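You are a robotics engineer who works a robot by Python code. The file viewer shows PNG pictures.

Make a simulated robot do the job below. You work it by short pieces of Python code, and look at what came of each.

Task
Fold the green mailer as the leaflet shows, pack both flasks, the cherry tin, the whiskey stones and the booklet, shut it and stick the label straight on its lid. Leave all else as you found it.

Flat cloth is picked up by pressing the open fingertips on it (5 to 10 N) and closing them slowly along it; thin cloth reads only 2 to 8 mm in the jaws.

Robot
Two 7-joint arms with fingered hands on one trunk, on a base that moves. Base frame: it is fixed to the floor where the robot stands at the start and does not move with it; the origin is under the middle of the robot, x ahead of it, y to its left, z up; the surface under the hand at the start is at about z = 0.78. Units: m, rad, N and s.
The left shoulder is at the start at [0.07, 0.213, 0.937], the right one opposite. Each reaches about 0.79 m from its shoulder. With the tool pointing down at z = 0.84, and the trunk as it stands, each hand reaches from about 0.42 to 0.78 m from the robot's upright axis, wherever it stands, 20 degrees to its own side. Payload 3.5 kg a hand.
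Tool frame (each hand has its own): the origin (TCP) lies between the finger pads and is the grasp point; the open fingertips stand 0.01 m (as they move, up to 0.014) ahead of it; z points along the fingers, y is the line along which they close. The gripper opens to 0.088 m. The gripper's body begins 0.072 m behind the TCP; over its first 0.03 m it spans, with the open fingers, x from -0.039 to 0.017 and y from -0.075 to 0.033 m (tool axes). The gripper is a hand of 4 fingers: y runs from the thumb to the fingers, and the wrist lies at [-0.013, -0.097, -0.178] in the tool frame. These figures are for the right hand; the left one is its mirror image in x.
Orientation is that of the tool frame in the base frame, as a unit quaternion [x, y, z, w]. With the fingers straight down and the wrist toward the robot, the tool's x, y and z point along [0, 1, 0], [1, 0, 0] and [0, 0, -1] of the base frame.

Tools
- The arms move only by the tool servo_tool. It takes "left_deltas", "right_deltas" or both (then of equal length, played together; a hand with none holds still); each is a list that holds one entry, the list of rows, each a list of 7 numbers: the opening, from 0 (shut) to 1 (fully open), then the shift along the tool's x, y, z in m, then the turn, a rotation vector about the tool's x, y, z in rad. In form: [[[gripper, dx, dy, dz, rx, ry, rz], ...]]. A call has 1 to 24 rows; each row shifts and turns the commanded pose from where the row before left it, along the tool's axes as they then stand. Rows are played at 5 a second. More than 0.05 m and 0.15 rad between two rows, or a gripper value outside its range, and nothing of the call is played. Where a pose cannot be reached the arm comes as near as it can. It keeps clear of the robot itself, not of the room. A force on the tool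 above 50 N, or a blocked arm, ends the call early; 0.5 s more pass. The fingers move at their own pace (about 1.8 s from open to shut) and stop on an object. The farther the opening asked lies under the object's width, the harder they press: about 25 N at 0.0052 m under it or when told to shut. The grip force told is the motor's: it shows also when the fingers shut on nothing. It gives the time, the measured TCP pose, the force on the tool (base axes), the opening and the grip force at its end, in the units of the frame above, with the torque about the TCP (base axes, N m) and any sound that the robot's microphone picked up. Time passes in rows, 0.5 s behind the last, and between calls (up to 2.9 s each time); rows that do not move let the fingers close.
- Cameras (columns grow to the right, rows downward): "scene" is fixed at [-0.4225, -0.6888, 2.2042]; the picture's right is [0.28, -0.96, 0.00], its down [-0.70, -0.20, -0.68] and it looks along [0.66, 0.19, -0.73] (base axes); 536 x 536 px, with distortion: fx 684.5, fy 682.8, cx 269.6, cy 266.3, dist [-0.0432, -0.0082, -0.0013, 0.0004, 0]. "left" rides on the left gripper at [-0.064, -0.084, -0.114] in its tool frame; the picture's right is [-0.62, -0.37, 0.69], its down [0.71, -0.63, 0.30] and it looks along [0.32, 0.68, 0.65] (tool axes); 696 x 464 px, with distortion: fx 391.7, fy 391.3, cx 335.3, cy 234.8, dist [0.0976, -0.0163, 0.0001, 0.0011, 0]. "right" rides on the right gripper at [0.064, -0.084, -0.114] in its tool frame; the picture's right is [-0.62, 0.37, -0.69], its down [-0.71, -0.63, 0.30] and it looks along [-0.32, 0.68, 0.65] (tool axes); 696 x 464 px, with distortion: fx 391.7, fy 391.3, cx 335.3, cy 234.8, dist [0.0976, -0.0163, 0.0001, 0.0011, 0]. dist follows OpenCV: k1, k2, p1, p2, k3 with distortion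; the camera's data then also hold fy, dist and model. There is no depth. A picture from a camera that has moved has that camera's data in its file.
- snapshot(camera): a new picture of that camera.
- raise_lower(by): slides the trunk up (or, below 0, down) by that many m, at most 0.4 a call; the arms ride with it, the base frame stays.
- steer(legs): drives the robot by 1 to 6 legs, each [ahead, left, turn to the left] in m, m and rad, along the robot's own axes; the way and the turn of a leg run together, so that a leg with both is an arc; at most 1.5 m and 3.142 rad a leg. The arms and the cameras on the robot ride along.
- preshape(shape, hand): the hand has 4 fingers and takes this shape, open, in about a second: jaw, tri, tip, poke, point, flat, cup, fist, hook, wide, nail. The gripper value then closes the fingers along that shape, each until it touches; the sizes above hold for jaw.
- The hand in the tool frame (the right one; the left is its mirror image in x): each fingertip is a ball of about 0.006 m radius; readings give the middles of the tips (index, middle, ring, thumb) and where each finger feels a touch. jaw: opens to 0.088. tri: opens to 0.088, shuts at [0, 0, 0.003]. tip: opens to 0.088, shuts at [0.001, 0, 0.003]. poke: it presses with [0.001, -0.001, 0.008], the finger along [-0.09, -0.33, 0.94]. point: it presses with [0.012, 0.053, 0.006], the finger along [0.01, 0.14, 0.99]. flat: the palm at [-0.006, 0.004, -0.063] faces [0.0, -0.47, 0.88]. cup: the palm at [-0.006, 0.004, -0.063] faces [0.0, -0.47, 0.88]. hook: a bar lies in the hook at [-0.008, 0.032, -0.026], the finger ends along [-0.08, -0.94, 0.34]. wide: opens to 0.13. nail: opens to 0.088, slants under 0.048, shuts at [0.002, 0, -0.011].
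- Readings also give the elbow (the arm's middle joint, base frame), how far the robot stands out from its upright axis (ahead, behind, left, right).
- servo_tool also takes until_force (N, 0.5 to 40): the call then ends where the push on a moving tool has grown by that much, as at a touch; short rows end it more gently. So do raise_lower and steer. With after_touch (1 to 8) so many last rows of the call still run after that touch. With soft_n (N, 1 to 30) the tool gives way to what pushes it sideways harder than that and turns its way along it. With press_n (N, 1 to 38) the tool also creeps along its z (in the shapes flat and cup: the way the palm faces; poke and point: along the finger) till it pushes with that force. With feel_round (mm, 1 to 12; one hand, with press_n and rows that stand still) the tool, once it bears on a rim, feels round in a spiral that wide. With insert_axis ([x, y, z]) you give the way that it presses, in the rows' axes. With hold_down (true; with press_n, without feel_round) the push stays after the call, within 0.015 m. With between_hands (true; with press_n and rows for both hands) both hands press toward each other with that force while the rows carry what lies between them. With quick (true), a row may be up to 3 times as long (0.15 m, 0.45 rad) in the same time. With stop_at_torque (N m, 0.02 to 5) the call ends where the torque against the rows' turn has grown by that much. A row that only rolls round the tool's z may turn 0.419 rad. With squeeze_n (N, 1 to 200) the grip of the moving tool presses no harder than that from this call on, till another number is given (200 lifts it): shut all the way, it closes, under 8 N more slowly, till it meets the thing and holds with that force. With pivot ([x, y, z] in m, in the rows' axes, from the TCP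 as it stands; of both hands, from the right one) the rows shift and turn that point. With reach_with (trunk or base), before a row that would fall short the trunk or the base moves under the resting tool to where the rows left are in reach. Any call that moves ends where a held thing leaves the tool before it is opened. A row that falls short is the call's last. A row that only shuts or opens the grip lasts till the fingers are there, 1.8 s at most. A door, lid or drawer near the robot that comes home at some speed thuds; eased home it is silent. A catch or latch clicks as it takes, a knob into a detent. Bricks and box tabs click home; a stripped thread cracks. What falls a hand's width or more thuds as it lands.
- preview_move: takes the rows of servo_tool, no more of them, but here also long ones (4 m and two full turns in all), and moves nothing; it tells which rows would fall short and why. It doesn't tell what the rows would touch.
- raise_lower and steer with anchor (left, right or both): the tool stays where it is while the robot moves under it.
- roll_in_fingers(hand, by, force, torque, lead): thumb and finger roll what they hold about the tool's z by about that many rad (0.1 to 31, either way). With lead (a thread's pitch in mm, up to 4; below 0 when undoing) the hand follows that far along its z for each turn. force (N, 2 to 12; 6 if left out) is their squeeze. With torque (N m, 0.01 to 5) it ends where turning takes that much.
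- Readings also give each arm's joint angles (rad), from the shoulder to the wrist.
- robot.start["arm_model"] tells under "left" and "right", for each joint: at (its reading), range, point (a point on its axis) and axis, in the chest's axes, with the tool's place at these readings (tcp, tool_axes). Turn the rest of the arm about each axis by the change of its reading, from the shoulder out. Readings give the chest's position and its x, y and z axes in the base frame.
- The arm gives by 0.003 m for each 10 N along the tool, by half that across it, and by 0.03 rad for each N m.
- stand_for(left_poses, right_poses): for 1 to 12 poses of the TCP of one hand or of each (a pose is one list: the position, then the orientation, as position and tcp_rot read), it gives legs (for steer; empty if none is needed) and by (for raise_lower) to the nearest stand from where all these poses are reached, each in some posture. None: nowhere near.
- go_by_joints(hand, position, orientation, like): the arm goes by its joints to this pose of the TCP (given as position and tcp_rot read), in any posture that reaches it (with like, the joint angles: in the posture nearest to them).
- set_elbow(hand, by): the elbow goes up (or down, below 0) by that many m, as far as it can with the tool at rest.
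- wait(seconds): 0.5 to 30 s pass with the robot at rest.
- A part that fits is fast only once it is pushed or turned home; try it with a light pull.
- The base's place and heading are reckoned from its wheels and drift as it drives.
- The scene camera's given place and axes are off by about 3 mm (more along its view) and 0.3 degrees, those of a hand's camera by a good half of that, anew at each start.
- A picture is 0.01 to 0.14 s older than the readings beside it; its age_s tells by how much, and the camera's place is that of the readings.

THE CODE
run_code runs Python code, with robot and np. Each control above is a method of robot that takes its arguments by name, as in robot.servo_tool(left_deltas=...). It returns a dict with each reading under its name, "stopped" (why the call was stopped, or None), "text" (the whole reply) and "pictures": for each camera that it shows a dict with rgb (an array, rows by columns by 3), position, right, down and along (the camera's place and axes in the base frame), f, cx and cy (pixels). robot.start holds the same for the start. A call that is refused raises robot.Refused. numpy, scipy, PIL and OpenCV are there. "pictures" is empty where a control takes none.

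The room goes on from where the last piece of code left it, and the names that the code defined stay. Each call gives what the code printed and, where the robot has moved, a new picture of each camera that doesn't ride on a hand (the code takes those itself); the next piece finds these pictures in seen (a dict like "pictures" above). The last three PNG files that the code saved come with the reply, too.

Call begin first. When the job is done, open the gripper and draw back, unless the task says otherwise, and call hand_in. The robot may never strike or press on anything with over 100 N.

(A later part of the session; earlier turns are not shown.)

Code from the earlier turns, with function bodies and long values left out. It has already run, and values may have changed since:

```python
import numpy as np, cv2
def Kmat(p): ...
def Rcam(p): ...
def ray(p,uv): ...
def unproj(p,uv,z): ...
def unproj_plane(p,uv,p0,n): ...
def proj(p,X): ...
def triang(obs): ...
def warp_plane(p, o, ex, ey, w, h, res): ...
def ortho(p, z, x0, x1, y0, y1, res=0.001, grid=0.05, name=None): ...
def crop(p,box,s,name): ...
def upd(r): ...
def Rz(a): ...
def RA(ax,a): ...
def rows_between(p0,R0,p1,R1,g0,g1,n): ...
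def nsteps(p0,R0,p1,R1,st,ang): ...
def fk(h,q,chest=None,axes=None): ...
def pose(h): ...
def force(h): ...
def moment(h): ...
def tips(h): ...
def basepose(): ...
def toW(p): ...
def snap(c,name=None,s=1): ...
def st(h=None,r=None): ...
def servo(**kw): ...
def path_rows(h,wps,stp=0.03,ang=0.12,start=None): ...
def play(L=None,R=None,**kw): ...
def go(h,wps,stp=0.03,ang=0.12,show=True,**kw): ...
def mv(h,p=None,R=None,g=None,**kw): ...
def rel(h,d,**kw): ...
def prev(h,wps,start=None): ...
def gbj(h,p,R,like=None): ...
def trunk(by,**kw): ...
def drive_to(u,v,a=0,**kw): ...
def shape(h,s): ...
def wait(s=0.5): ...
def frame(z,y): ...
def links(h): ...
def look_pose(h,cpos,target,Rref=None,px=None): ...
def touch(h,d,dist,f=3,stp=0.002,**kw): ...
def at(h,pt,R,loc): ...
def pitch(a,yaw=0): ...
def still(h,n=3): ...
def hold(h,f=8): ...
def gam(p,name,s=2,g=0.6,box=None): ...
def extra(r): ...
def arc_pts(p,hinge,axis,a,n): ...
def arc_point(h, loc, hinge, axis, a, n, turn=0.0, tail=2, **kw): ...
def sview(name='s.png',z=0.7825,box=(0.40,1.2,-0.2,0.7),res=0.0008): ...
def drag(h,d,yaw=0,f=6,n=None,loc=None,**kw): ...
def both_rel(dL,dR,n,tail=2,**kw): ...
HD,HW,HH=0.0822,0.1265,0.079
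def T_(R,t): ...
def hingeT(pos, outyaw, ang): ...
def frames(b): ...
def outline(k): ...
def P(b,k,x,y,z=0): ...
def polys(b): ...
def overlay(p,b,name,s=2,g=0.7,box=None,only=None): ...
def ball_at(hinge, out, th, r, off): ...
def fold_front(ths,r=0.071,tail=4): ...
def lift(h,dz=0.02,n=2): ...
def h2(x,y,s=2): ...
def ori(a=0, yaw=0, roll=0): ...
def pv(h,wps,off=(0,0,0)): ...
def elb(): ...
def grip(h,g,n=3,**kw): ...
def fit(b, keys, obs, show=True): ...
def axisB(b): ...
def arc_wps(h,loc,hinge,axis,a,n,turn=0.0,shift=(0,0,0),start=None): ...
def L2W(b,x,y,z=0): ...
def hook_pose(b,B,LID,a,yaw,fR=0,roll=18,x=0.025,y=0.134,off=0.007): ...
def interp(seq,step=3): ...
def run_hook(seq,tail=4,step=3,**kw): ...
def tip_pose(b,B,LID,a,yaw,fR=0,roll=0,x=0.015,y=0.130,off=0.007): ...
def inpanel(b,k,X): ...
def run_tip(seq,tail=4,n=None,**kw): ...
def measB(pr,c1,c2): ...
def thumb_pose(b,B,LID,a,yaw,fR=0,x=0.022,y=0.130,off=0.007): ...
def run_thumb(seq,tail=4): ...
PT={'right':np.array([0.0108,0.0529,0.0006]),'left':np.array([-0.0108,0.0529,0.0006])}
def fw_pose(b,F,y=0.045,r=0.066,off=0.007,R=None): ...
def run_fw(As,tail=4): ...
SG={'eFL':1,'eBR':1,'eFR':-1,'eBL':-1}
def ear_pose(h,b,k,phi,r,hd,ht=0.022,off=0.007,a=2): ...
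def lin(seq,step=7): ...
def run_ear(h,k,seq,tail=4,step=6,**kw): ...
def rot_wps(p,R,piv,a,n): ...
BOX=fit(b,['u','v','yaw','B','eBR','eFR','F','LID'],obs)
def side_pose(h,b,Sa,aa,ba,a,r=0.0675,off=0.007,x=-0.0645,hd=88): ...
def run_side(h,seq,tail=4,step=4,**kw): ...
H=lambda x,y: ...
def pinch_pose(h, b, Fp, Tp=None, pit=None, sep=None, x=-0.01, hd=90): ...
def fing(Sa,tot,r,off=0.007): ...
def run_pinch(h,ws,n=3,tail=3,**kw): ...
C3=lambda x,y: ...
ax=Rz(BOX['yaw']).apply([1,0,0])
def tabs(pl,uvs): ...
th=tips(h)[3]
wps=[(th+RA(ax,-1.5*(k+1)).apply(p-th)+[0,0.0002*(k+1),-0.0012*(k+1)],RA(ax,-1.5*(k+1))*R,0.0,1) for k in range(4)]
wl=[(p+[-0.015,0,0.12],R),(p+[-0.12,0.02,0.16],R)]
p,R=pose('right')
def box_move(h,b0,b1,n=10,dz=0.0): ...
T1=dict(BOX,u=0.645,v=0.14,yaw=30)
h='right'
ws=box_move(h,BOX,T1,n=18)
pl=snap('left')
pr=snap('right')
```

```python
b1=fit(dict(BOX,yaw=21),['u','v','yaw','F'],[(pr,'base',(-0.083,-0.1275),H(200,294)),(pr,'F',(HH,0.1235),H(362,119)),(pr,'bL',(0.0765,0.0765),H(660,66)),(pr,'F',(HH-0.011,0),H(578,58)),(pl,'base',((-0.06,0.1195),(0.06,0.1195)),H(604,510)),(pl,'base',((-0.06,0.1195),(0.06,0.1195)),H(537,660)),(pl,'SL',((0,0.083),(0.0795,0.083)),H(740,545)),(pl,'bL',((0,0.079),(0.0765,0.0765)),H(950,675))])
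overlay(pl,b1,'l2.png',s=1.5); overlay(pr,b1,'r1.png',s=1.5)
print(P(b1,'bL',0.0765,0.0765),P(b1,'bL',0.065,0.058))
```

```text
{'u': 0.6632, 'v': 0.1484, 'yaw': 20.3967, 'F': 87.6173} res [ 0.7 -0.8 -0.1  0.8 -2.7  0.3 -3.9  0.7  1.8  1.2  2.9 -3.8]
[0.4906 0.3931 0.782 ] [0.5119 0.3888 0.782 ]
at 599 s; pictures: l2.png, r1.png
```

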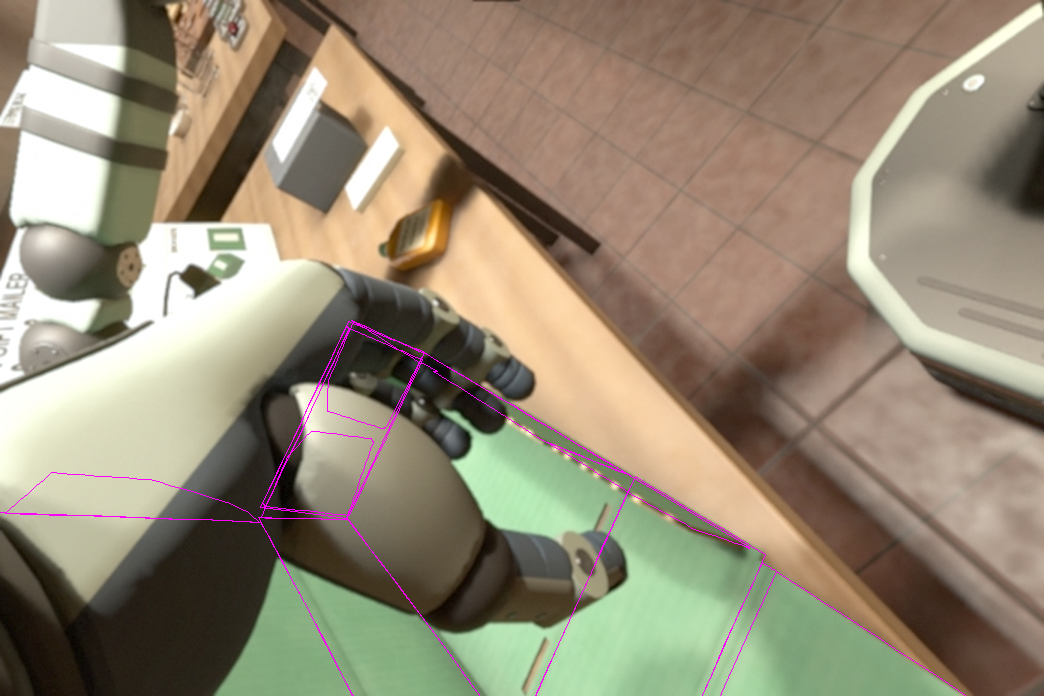

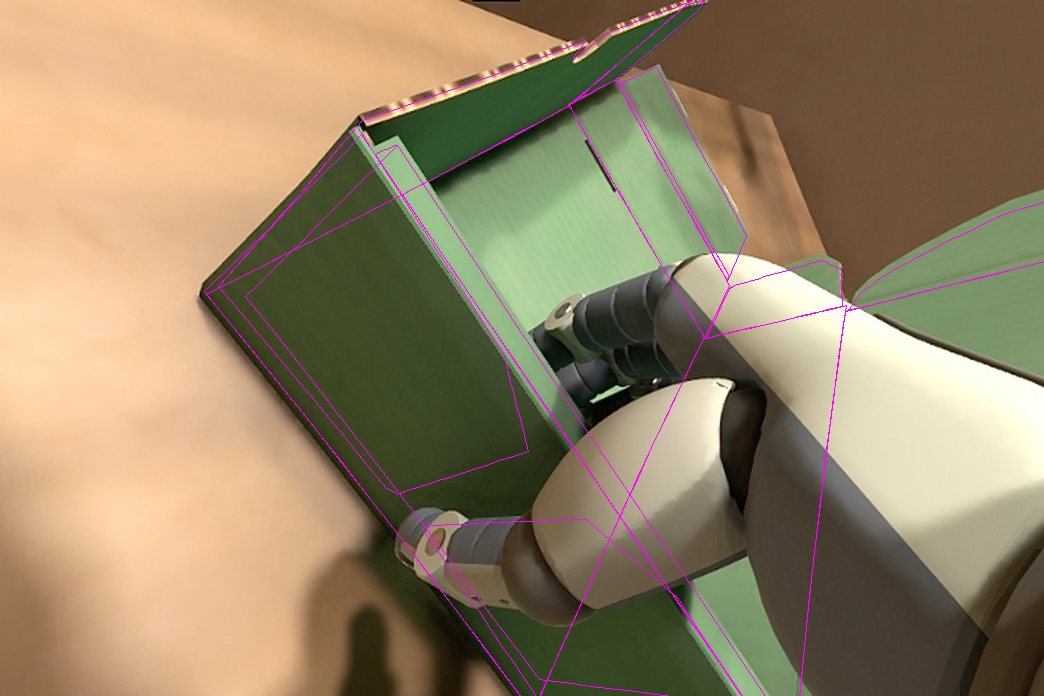

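```python
BOX.update(b1)
T2=dict(BOX,u=0.622,v=0.14,yaw=26)
ws=box_move(h,BOX,T2,n=8); print(pv(h,ws))
grip(h,0.0,n=3,squeeze_n=14)
rel(h,[0,0,0.003])
ws=box_move(h,BOX,T2,n=8)
go(h,[w+(None,1) for w in ws]); rel(h,[0,0,-0.003]); elb()
BOX.update(T2)
grip(h,0.35,n=2)
pl=snap('left'); overlay(pl,BOX,'l2.png',s=1.5); pr=snap('right'); overlay(pr,BOX,'r1.png',s=1.5)
```

```text
every row is in reach
   L mF [ 0.08 -0.07  0.05] | R mF [0.09 0.13 0.07] | R touch I[0.691 0.029 0.819] M[0.706 0.035 0.822] R[0.719 0.039 0.823] T[0.701 0.023 0.82 ]
R p [0.6981 0.031  0.8239] y [-0.5   0.87 -0.01] z [ 0.   -0.01 -1.  ] F [0.5 0.2 0.5] w 0.0027 gf 14.3
   R touch I[0.691 0.028 0.825] M[0.706 0.036 0.827] R[0.718 0.039 0.827] T[0.701 0.023 0.826]
R p [0.6979 0.0309 0.8286] y [-0.5   0.87 -0.01] z [ 0.   -0.01 -1.  ] F [ 0.1  0.3 -0.7] w 0.002 gf 13.6
   R touch I[0.659 0.021 0.827] M[0.675 0.031 0.827] R[0.687 0.04  0.829] T[0.671 0.018 0.827]
R p [0.6675 0.0275 0.8306] y [-0.58  0.82 -0.  ] z [ 0. -0. -1.] F [-0.   0.2 -0.3] w 0.0018 gf 13.9
   R touch I[0.661 0.024 0.822] M[0.673 0.032 0.823] R[0.686 0.04  0.826] T[0.672 0.018 0.824]
R p [0.667  0.0274 0.8266] y [-0.58  0.82 -0.  ] z [ 0. -0. -1.] F [-0.5 -0.2 -0.3] w 0.0007 gf 13.8
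elbows [0.229 0.474 1.201] [ 0.47  -0.146  1.1  ]
   L mF [0.05 0.27 0.33] | R mF [ 0.06 -0.07 -0.12]
R p [0.667  0.0275 0.8268] y [-0.58  0.82 -0.  ] z [ 0. -0. -1.] F [0.3 0.5 1.2] w 0.0314 gf 0.1
at 606 s; pictures: scene, l2.png, r1.png
```

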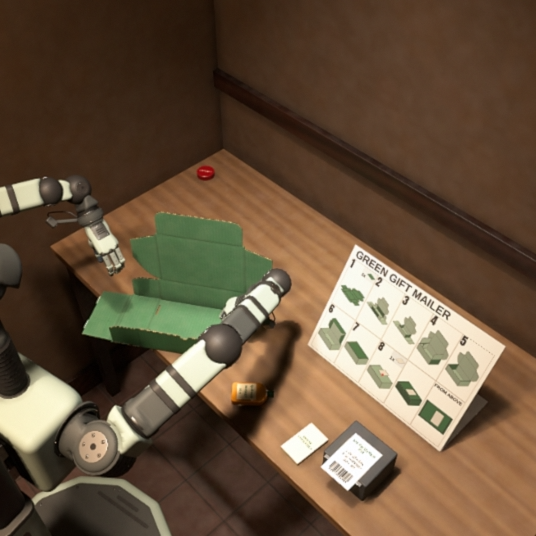

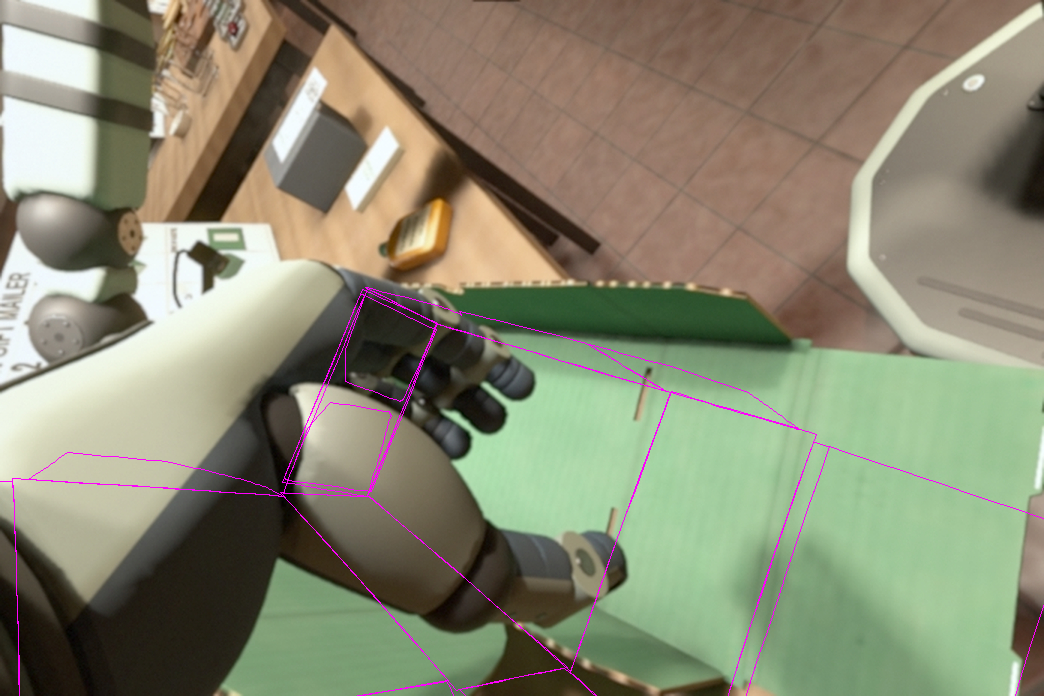

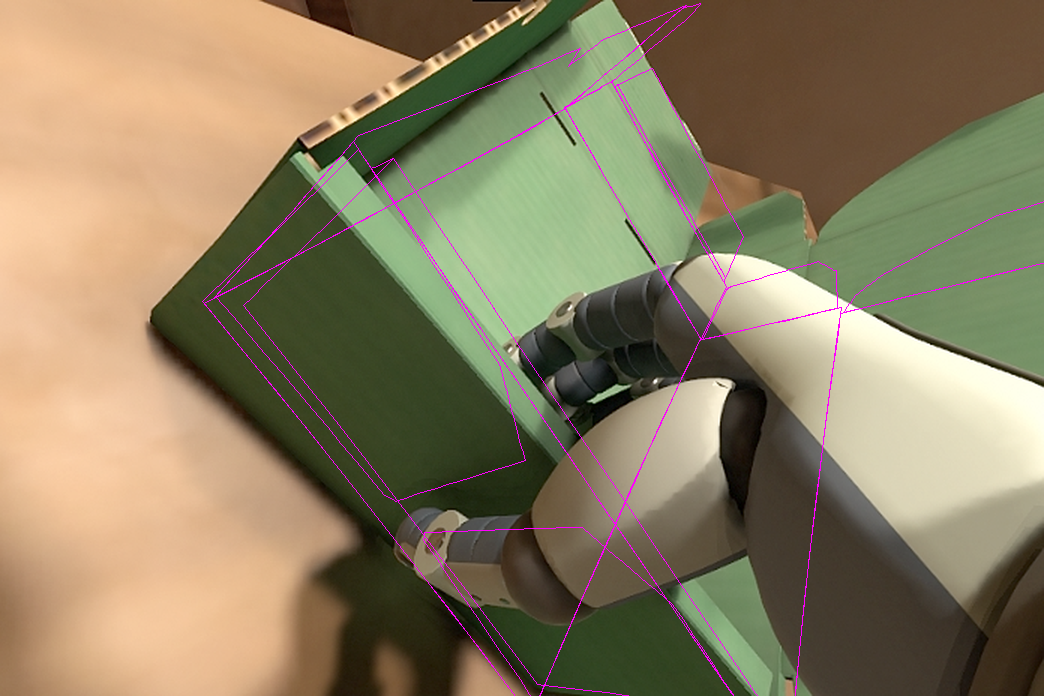

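```python
obs=[(pr,'base',(-0.083,-0.1275),H(151,322)),(pr,'F',(HH,0.1235),H(302,141)),(pr,'bL',(0.0765,0.0765),H(611,0)),(pr,'F',(HH-0.011,0),H(527,23)),(pr,'base',(-0.06,0.1195),H(542,93)),(pr,'base',(-0.027,0.1195),H(575,145)),
(pl,'base',(-0.06,0.1195),H(649,369)),(pl,'base',(-0.027,0.1195),H(637,420)),(pl,'base',(0.027,0.1195),H(614,508)),(pl,'SL',(0.0795,0.083),H(795,340)),(pl,'bL',((0,0.079),(0.0765,0.0765)),H(1030,366))]
b1=fit(dict(BOX,yaw=38),['u','v','yaw','F'],obs)
b2=fit(dict(BOX,yaw=38,roll=0,tilt=0),['u','v','yaw','F','z','roll','tilt'],obs)
overlay(pl,b1,'l2.png',s=1.5); overlay(pr,b1,'r1.png',s=1.5)
print(P(b1,'bL',0.0765,0.0765),P(b1,'bL',0.065,0.058),L2W(b1,-HD,HW),L2W(b1,HD,HW))
```

```text
{'u': 0.6072, 'v': 0.1286, 'yaw': 33.4113, 'F': 87.558} res [-1.3  0.1 -1.4  2.6 -1.3  0.9 -3.7 -0.3 -0.8  3.2 -0.3  2.5  0.2 -1.  -0.7 -0.  -0.1  1.2 11.1 -0.1 -0.4]
{'u': 0.6083, 'v': 0.1273, 'yaw': 33.4117, 'F': 84.6662, 'z': 0.7808, 'roll': 0.1258, 'tilt': -2.9694} res [-1.8  0.7  0.6  0.9  1.1 -0.7  0.  -3.   0.7  2.7 -0.3  3.2 -2.7 -1.5 -2.5 -0.1 -0.1  1.3  6.8 -1.3  0.3]
[0.384  0.3281 0.782 ] [0.4057 0.3287 0.782 ] [0.469  0.1889 0.782 ] [0.6062 0.2794 0.782 ]
at 606 s; pictures: l2.png, r1.png
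```

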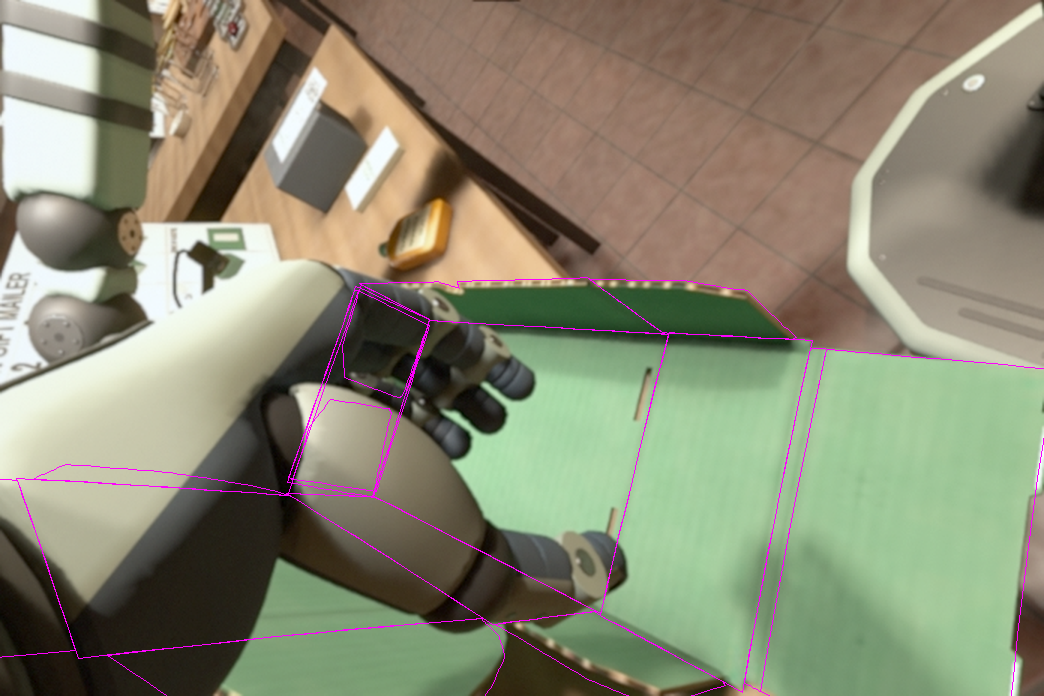

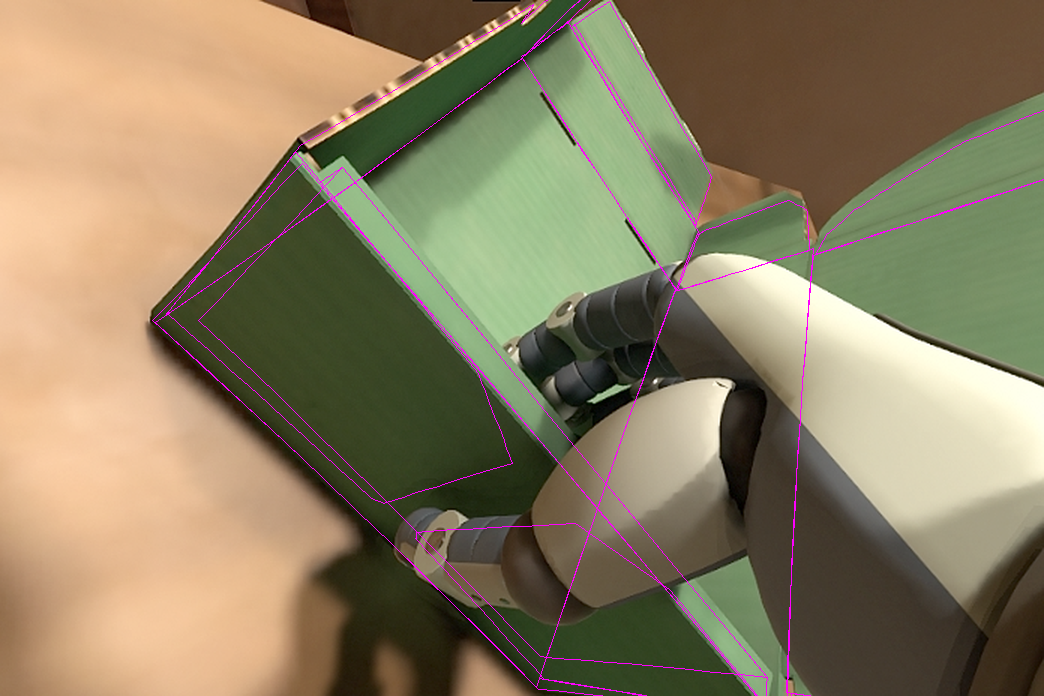

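```python
BOX.update(b1)
h='right'; p,R=pose(h)
Rh=ori(0,78+BOX['yaw']); ph=L2W(BOX,0.012,-0.04,0.016)
wr=[(p+[0,0,0.06],R),(ph+[0,0,0.085],Rh),(ph,Rh)]
print(pv(h,wr))
go(h,[wr[0],wr[1]+(0.45,),wr[2]])
hold(h,16); elb()
print(SG,PT)
seqF=[(-8,0.06,-40),(0,0.06,-40),(90,0.06,-60),(130,0.068,-75)]
seqB=[(-8,0.06,-93),(0,0.06,-93),(45,0.06,-90),(90,0.06,-72),(128,0.068,-85)]
for k,sq in(('eFL',seqF),('eBL',seqB)):
    ws=[ear_pose('left',BOX,k,*s_) for s_ in sq]
    for w in ws: print(k,w[0],w[0]+w[1].apply([0.013,-0.097,-0.178]))
    print(pv('left',[(ws[0][0]+[0,0,0.1],ws[0][1])]+ws))
```

```text
every row is in reach
R p [0.6376 0.1012 0.7948] y [-0.37  0.93  0.  ] z [ 0.  0. -1.] F [-0.2 -0.7 -0.3] w 0.0394 gf 0.0
   L mF [0.03 0.04 0.01] | R mF [-0.72 -1.14 13.55] | R touch I[0.621 0.124 0.783] M[0.636 0.126 0.784] T[0.647 0.071 0.785]
R p [0.6388 0.1006 0.7941] y [-0.37  0.93  0.  ] z [ 0.01  0.01 -1.  ] F [-0.8 -3.  17.1] w 0.038 gf 0.1
elbows [0.23  0.477 1.203] [ 0.465 -0.141  1.097]
{'eFL': 1, 'eBR': 1, 'eFR': -1, 'eBL': -1} {'right': array([0.0108, 0.0529, 0.0006]), 'left': array([-0.0108,  0.0529,  0.0006])}
eFL [0.3736 0.243  0.8021] [0.2726 0.2678 0.9766]
eFL [0.3796 0.2489 0.8024] [0.2787 0.2736 0.9769]
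eFL [0.4735 0.258  0.8053] [0.3871 0.3158 0.9798]
eFL [0.5057 0.2282 0.8051] [0.4372 0.3064 0.9797]
left hand would fall short: row 1, 2, 3, 4 (row 1: joint 4 at its end (1 is at the shoulder); short by 0.04 m and 0.384 rad; another posture of the arm reaches the last pose; with reach_with the robot looks for a place from which 
eBL [0.5728 0.3864 0.801 ] [0.5318 0.482  0.9755]
eBL [0.5651 0.3832 0.8019] [0.5241 0.4787 0.9764]
eBL [0.5325 0.3473 0.8066] [0.4865 0.4406 0.9811]
eBL [0.5215 0.2926 0.809 ] [0.449  0.3671 0.9835]
eBL [0.5574 0.2643 0.8088] [0.5035 0.3532 0.9833]
every row is in reach
at 610 s; pictures: scene
```

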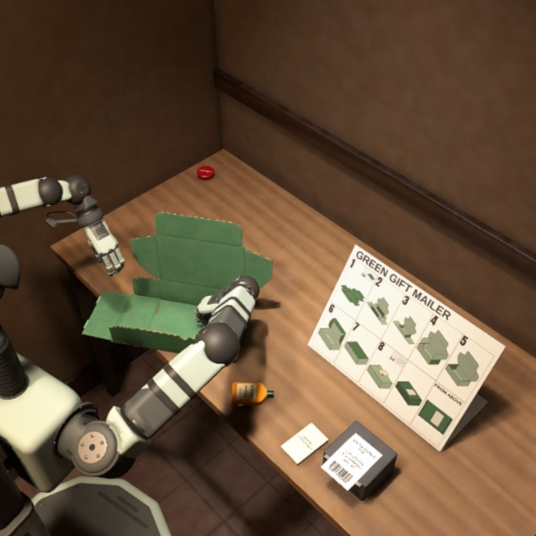

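```python
h='left'
for h0 in (-40,-55,-70):
    seqF=[(-14,0.060,h0),(60,0.052,min(h0,-58)),(90,0.056,min(h0,-66)),(127,0.067,-75)]
    ws=[ear_pose('left',BOX,'eFL',*s_) for s_ in seqF]
    for off in (0,-0.05):
        print(h0,off,pv('left',[(ws[0][0]+[0,0,0.11],ws[0][1])]+ws,(off,0,0))[:150])
```

```text
-40 0 left hand would fall short: row 1, 2, 3 (row 1: joint 4 at its end (1 is at the shoulder); short by 0.04 m and 0.384 rad; another posture of the arm r
-40 -0.05 left hand would fall short: row 2 (row 2: joint 4 at its end (1 is at the shoulder); short by 0.11 m and 0.0 rad; another posture of the arm reaches t
-55 0 left hand would fall short: row 1, 2, 3 (row 1: joint 4 at its end (1 is at the shoulder); short by 0.025 m and 0.209 rad; another posture of the arm 
-55 -0.05 left hand would fall short: row 2 (row 2: joint 4 at its end (1 is at the shoulder); short by 0.062 m and 0.0 rad; another posture of the arm reaches 
-70 0 left hand would fall short: row 1, 2 (row 1: joint 4 at its end (1 is at the shoulder); short by 0.008 m and 0.052 rad; another posture of the arm rea
-70 -0.05 every row is in reach
at 610 s; pictures: scene
```

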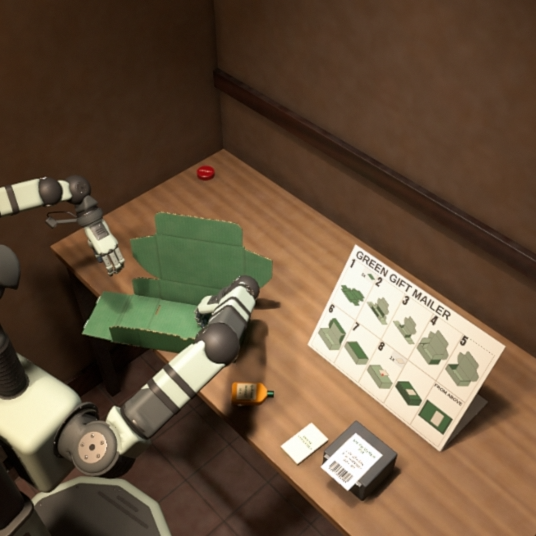

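```python
h='left'
LV=lambda x,y,z=0:Rz(BOX['yaw']).apply([x,y,z])
seq=[(-14,0.067,-93),(45,0.060,-90),(90,0.056,-76),(95,0.057,-84),(130,0.067,-85)]
p0,R0=ear_pose(h,BOX,'eBL',*seq[0])
wp=[(p0+LV(-0.06,0.04,0.12),R0),(p0+LV(-0.03,0.035,0.01),R0),(p0+LV(0,0.035,0.005),R0),(p0,R0)]
t=pv(h,wp+[ear_pose(h,BOX,'eBL',*s_) for s_ in seq]); print(t); print([w[0]+R0.apply([0.013,-0.097,-0.178]) for w in wp])
assert t.startswith('every')
go(h,wp[:1]); shape(h,'point'); elb()
go(h,wp[1:2],stp=0.02); elb()
pl=snap('left'); overlay(pl,BOX,'l1.png',s=1.5); pr=snap('right'); overlay(pr,BOX,'r1.png',s=1.5)
```

```text
every row is in reach
[array([0.4634, 0.4906, 1.0947]), array([0.4912, 0.503 , 0.9847]), array([0.5163, 0.5195, 0.9797]), array([0.5356, 0.4903, 0.9747])]
   R touch I[0.62  0.123 0.783] T[0.647 0.071 0.784]
L p [0.5084 0.3985 0.914 ] y [ 0.5  -0.86  0.03] z [ 0.02 -0.03 -1.  ] F [0.2 0.7 0. ] w 0.0434 gf 0.0
   R touch I[0.621 0.123 0.784] T[0.647 0.073 0.784]
elbows [0.187 0.524 1.176] [ 0.47  -0.141  1.1  ]
   R touch I[0.621 0.124 0.784] M[0.635 0.126 0.784] T[0.646 0.073 0.784]
L p [0.5335 0.4089 0.8116] y [ 0.5  -0.86  0.03] z [ 0.02 -0.03 -1.  ] F [-0.4  0.6  0. ] w 0.0 gf 0.1
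elbows [0.234 0.531 1.13 ] [ 0.469 -0.142  1.1  ]
at 616 s; pictures: scene, l1.png, r1.png
```

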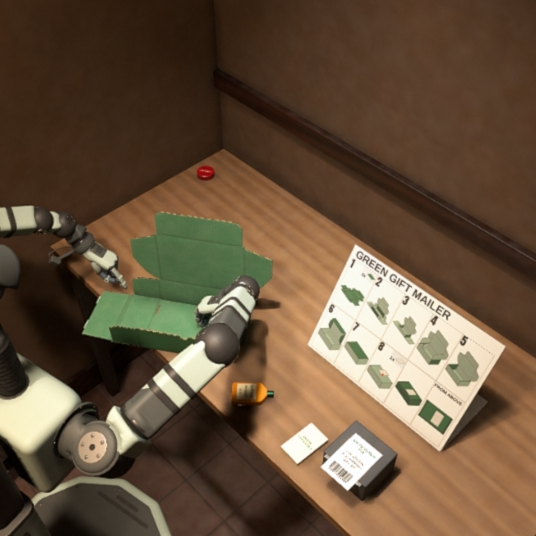

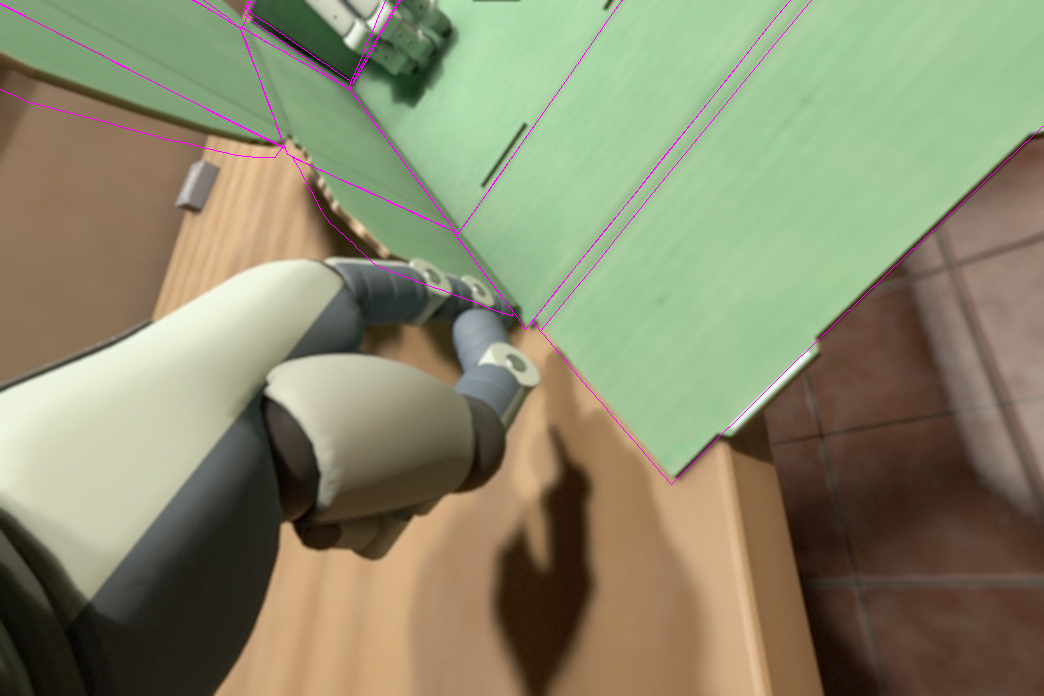

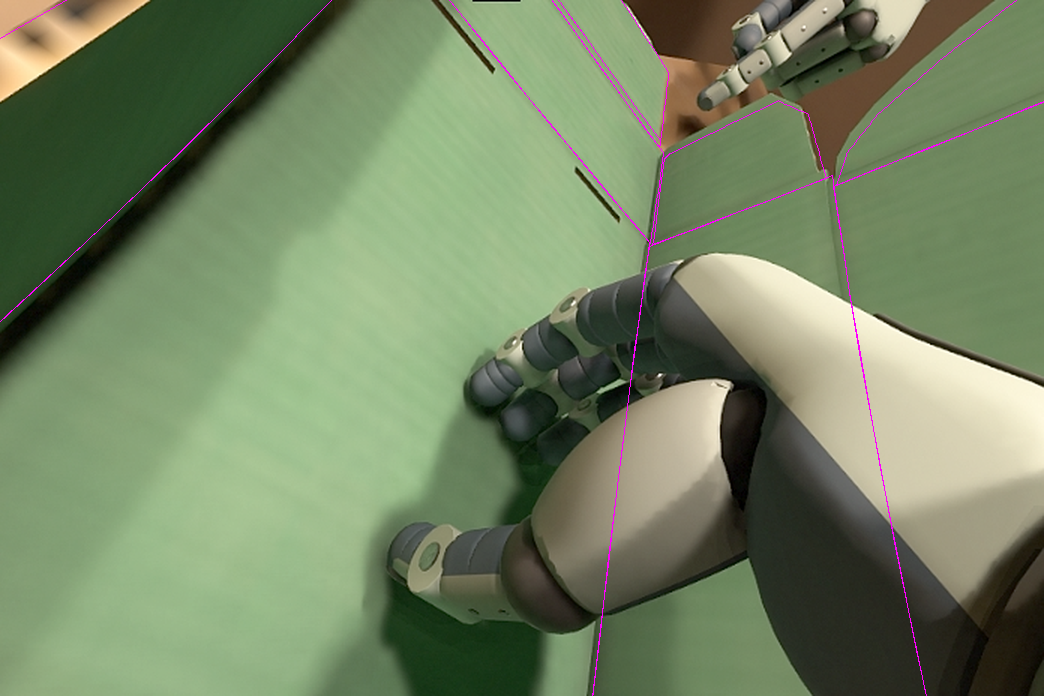

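```python
BOX.update(B=85.5)
p0,R0=ear_pose(h,BOX,'eBL',*seq[0])
go(h,[(p0+LV(0,0.035,0.005),R0),(p0,R0)],stp=0.012); go(h,[(p0,R0)]); elb()
run_ear(h,'eBL',seq[:3],tail=2)
pl0=snap('left'); overlay(pl0,dict(BOX,eBL=90),'l0.png',s=1.5)
run_ear(h,'eBL',seq[2:],step=5)
pl1=snap('left'); overlay(pl1,dict(BOX,eBL=130),'l1.png',s=1.5)
run_ear(h,'eBL',[(130,0.067,-85),(95,0.069,-84),(72,0.069,-80)])
pr=snap('right'); overlay(pr,dict(BOX,eBL=94),'r1.png',s=1.5)
```

```text
R touch I[0.622 0.124 0.783] M[0.636 0.127 0.782] T[0.647 0.073 0.782]
L p [0.574  0.3915 0.8017] y [ 0.51 -0.86  0.04] z [ 0.01 -0.04 -1.  ] F [ 0.4  0.3 -0.1] w 0.0 gf 0.1
   R touch I[0.621 0.124 0.781] M[0.635 0.127 0.781] T[0.647 0.073 0.783]
L p [0.5745 0.3923 0.8008] y [ 0.51 -0.86  0.03] z [ 0.02 -0.03 -1.  ] F [ 0.2 -0.5  0.4] w 0.0 gf 0.1
elbows [0.275 0.513 1.113] [ 0.471 -0.137  1.101]
   L mF [-0.49  0.49 -0.42] | L touch I[0.559 0.249 0.81 ] | R mF [ 0.02 -0.61 15.71] | R touch I[0.621 0.125 0.783] M[0.636 0.128 0.782] T[0.647 0.073 0.782]
L p [0.5284 0.2994 0.805 ] y [ 0.73 -0.68  0.03] z [ 0.02 -0.02 -1.  ] F [-0.4  1.2  0. ] w 0.0805 gf 0.0
   L mF [-0.45  0.77 -0.07] | L touch I[0.588 0.209 0.806] | R mF [-0.54 -0.39 15.13] | R touch I[0.622 0.124 0.782] M[0.635 0.129 0.783] T[0.647 0.074 0.782]
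L p [0.5582 0.2611 0.8074] y [ 0.62 -0.78  0.03] z [ 0.02 -0.02 -1.  ] F [ 0.4  0.1 -0.1] w 0.0 gf 0.1
   L mF [ 0.17 -0.26  0.11] | R mF [-0.32  0.35 16.13] | R touch I[0.622 0.124 0.783] M[0.636 0.127 0.783] T[0.648 0.074 0.782]
L p [0.5145 0.3126 0.8096] y [ 0.69 -0.73  0.04] z [ 0.02 -0.03 -1.  ] F [ 0.1  0.8 -0.2] w 0.0806 gf 0.0
at 628 s; pictures: scene, l0.png, l1.png, r1.png
```

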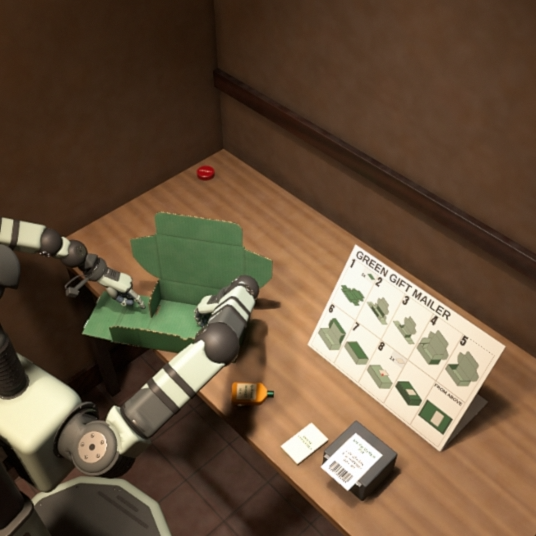

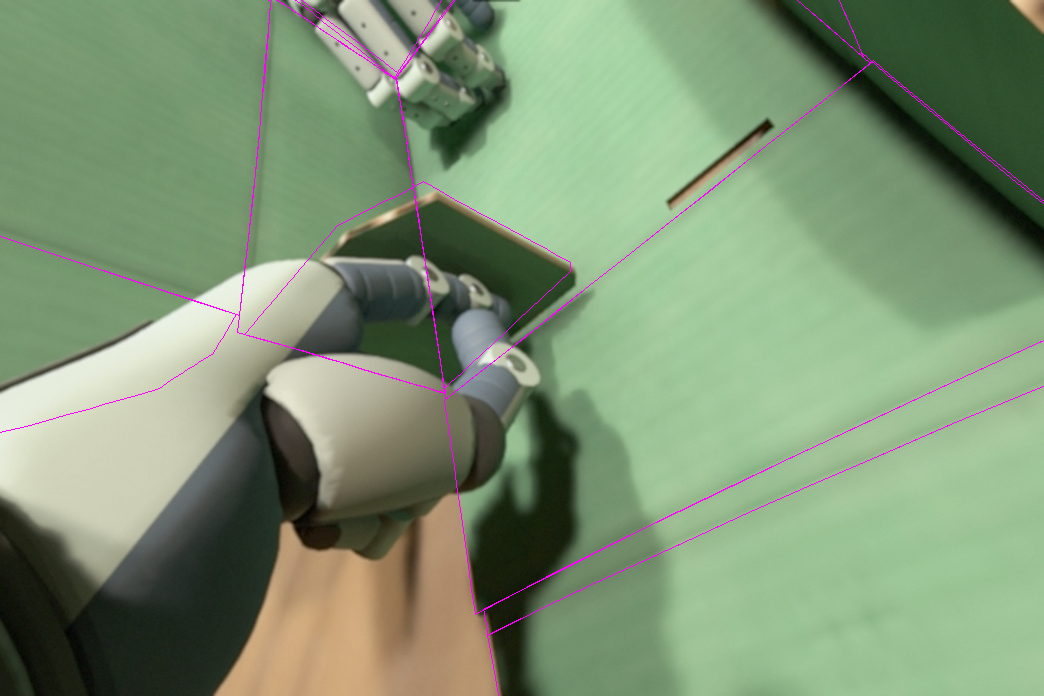

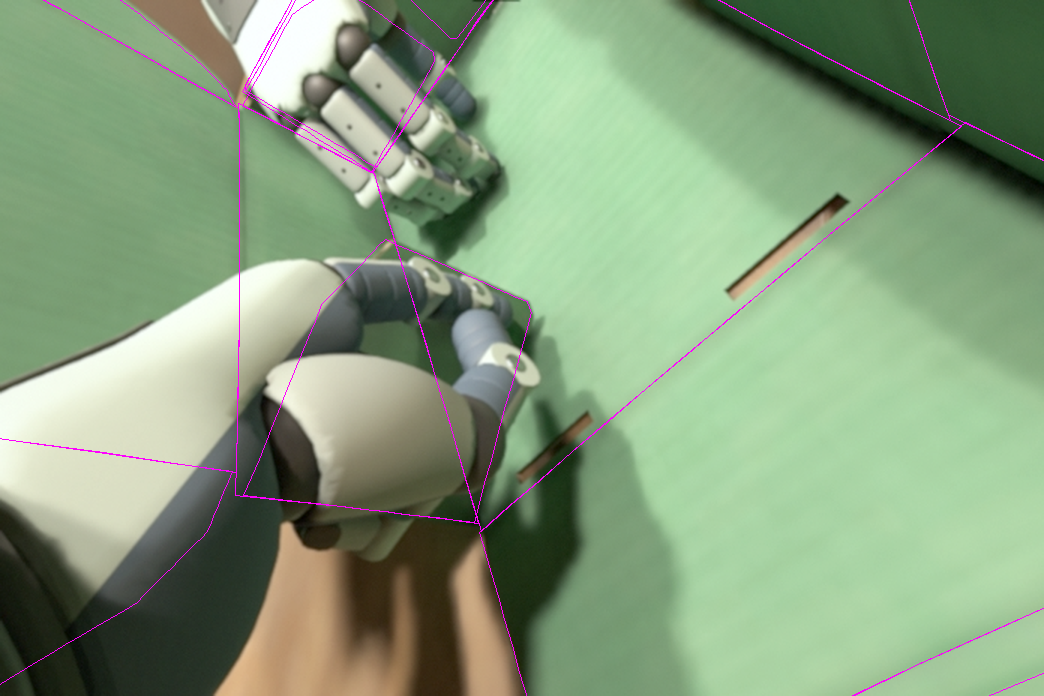

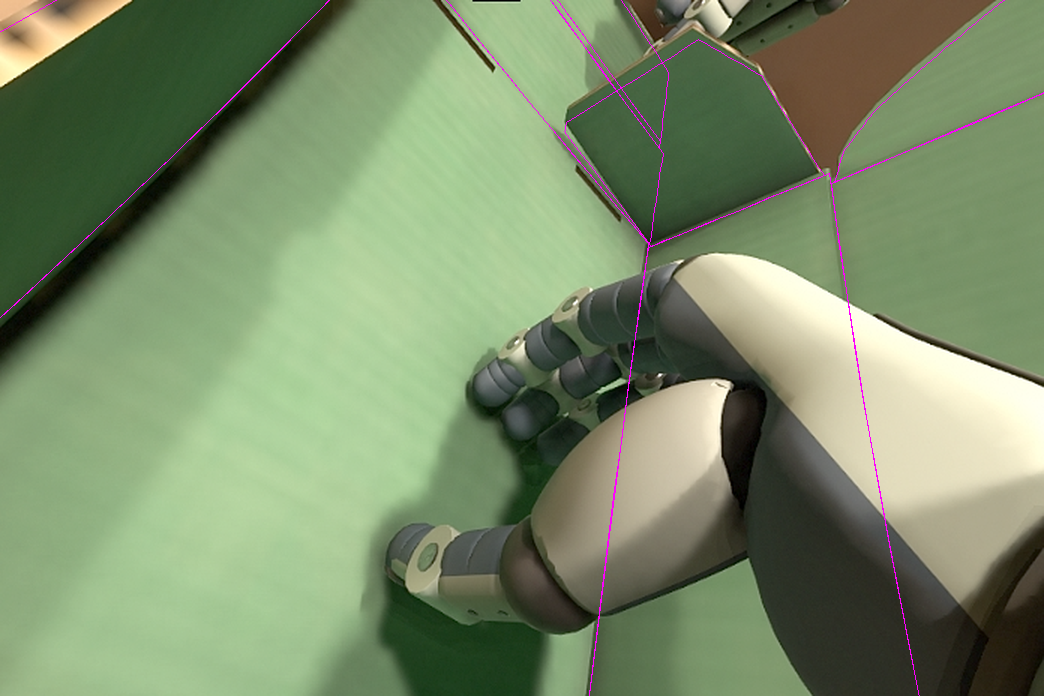

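```python
b1=fit(dict(BOX,eBL=92),['eBL','B'],[(pr,'eBL',(0.077,-0.061),H(695,27)),(pr,'eBL',(0.077,-0.005),H(568,108)),(pr,'eBL',(0.053,-0.073),H(760,66))]); BOX.update(eBL=b1['eBL'])
p,R=pose(h)
go(h,[(p+LV(0,0.04,0.02),R),(p+LV(-0.02,0.05,0.11),R)])
r=robot.steer(legs=[[-0.055,0,0]],anchor='both'); upd(r); extra(r); print(basepose()); elb(); hold('right',16)
seqF=[(-14,0.060,-66),(60,0.052,-66),(90,0.056,-68),(95,0.057,-70),(131,0.067,-75)]
ws=[ear_pose('left',BOX,'eFL',*s_) for s_ in seqF]
print(pv('left',[(ws[0][0]+[0,0,0.11],ws[0][1])]+ws))
pl=snap('left'); overlay(pl,BOX,'l1.png',s=1.5); pr=snap('right'); overlay(pr,BOX,'r1.png',s=1.5)
```

```text
{'eBL': 86.7727, 'B': 86.05} res [ 1.3 -0.7  0.3  1.6 -0.8 -0.8]
   R touch I[0.623 0.125 0.782] M[0.637 0.128 0.783] T[0.648 0.074 0.783]
L p [0.4715 0.3441 0.9182] y [ 0.69 -0.72  0.04] z [ 0.02 -0.03 -1.  ] F [-0.6 -1.  -0.8] w 0.0806 gf 0.0
   R touch I[0.622 0.124 0.784] M[0.636 0.126 0.784] T[0.647 0.073 0.784]
[ 0.0253  0.0641 12.1654]
elbows [0.142 0.503 1.176] [ 0.426 -0.107  1.054]
   L mF [-0.03 -0.01 -0.23] | R mF [-0.88 -0.98 16.23] | R touch I[0.62  0.124 0.784] M[0.636 0.126 0.784] T[0.648 0.073 0.784]
R p [0.6387 0.1015 0.7942] y [-0.37  0.93  0.  ] z [ 0.01  0.01 -1.  ] F [-0.5 -0.6 15.6] w 0.0383 gf 0.1
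every row is in reach
at 633 s; pictures: scene, l1.png, r1.png
```

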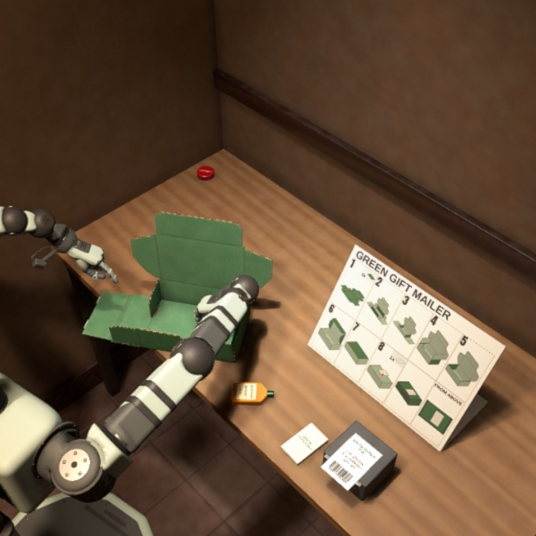

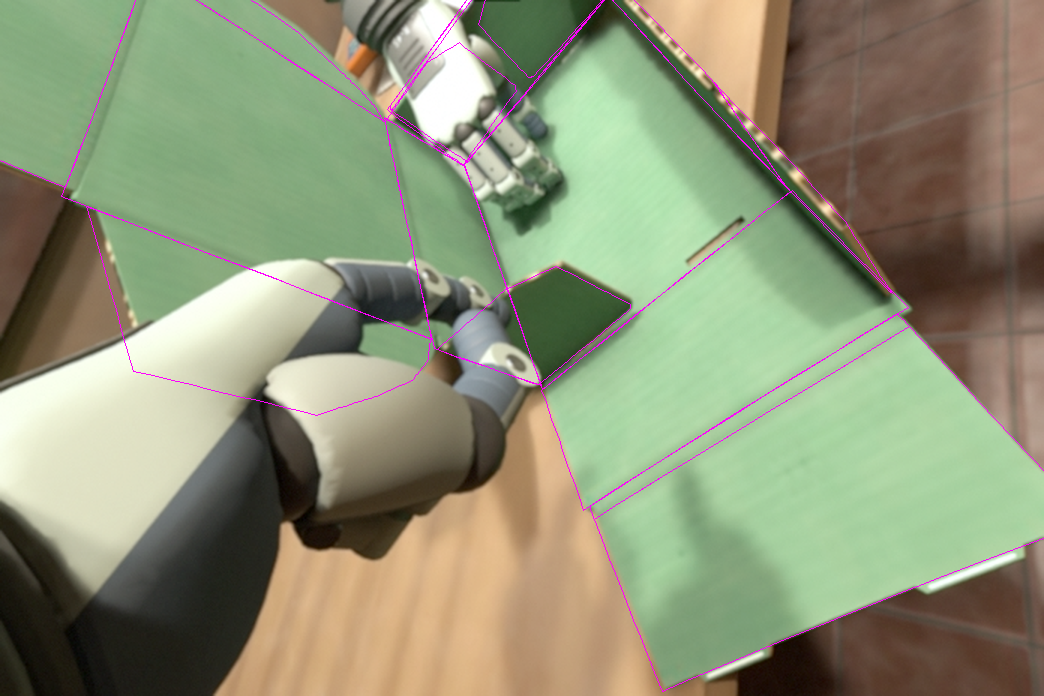

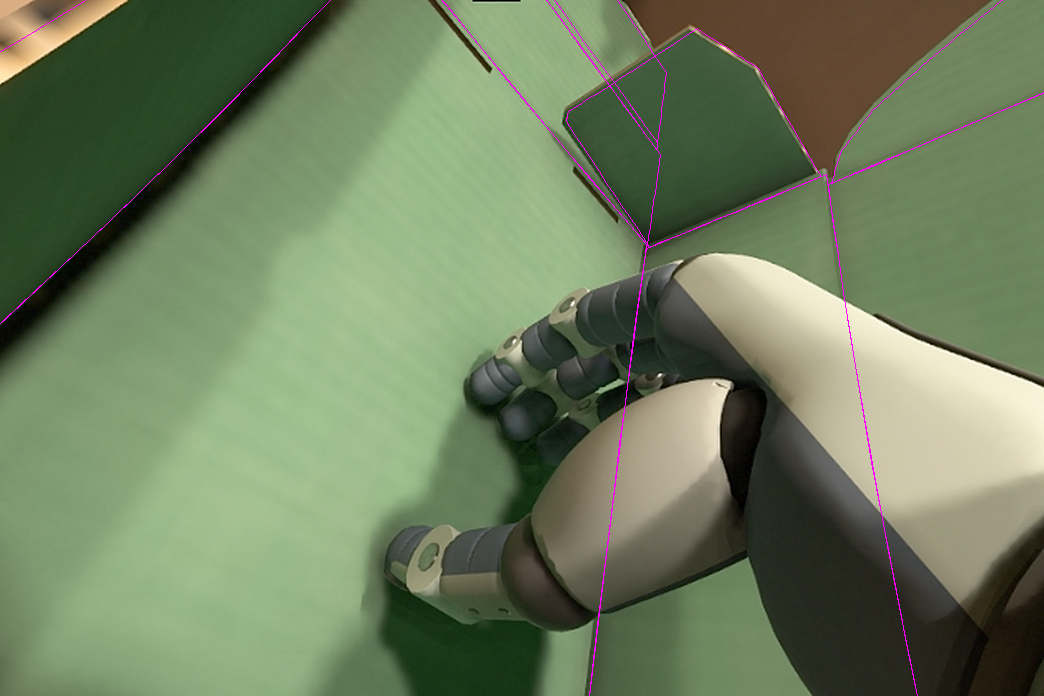

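```python
for h0 in (-52,-58,-66):
    seqF=[(-14,0.064,h0),(60,0.054,min(h0,-60)),(90,0.056,-66),(95,0.057,-68),(133,0.067,-75)]
    ws=[ear_pose('left',BOX,'eFL',*s_) for s_ in seqF]
    t=pv('left',[(ws[0][0]+LV(0,0.01,0.11),ws[0][1])]+ws); print(h0,t[:60])
    if t.startswith('every'): break
assert t.startswith('every')
p0,R0=ws[0]
go(h,[(p0+LV(0,0.012,0.11),R0)]); go(h,[(p0+LV(0,0.012,0.0),R0),(p0,R0)],stp=0.02); go(h,[(p0,R0)]); elb()
pl0=snap('left'); overlay(pl0,BOX,'l0.png',s=1.5)
run_ear(h,'eFL',seqF[:3],tail=2)
pl1=snap('left'); overlay(pl1,dict(BOX,eFL=90),'l1.png',s=1.5)
```

```text
-52 left hand would fall short: row 2 (row 2: joint 4 at its end
-58 every row is in reach
   R touch I[0.62  0.124 0.784] M[0.635 0.128 0.784] T[0.647 0.075 0.784]
L p [0.3693 0.2656 0.9124] y [ 0.91 -0.41  0.04] z [ 0.04 -0.01 -1.  ] F [-0.4  0.3  0.2] w 0.0806 gf 0.1
   left hand out of reach, approached as far as the arm can: row 3 (row 3: joint 4 at its end (1 is at the shoulder); short by 0.008 m and 0.0 rad) | R touch I[0.62  0.126 0.784] M[0.634 0.128 0.783] T[0.647 0.074 0.784]
L p [0.3684 0.2646 0.8663] y [ 0.91 -0.42  0.03] z [ 0.03 -0.02 -1.  ] F [0.1 0.3 0.2] w 0.0806 gf 0.0
   R touch I[0.62  0.125 0.783] M[0.635 0.128 0.783] T[0.646 0.071 0.783]
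L p [0.3744 0.2542 0.8002] y [ 0.91 -0.41  0.03] z [ 0.03 -0.01 -1.  ] F [0.3 0.3 0.5] w 0.0806 gf 0.1
elbows [0.181 0.528 1.112] [ 0.429 -0.106  1.054]
   L mF [-0.28  0.38 -0.1 ] | L touch I[0.515 0.218 0.81 ] | R mF [-1.82 -0.68 14.42] | R touch I[0.621 0.125 0.784] M[0.635 0.128 0.784] T[0.647 0.074 0.783]
L p [0.4739 0.2629 0.8049] y [ 0.84 -0.54  0.03] z [ 0.03 -0.02 -1.  ] F [-1.1  0.7  0.1] w 0.0806 gf 0.0
at 641 s; pictures: scene, l0.png, l1.png
```

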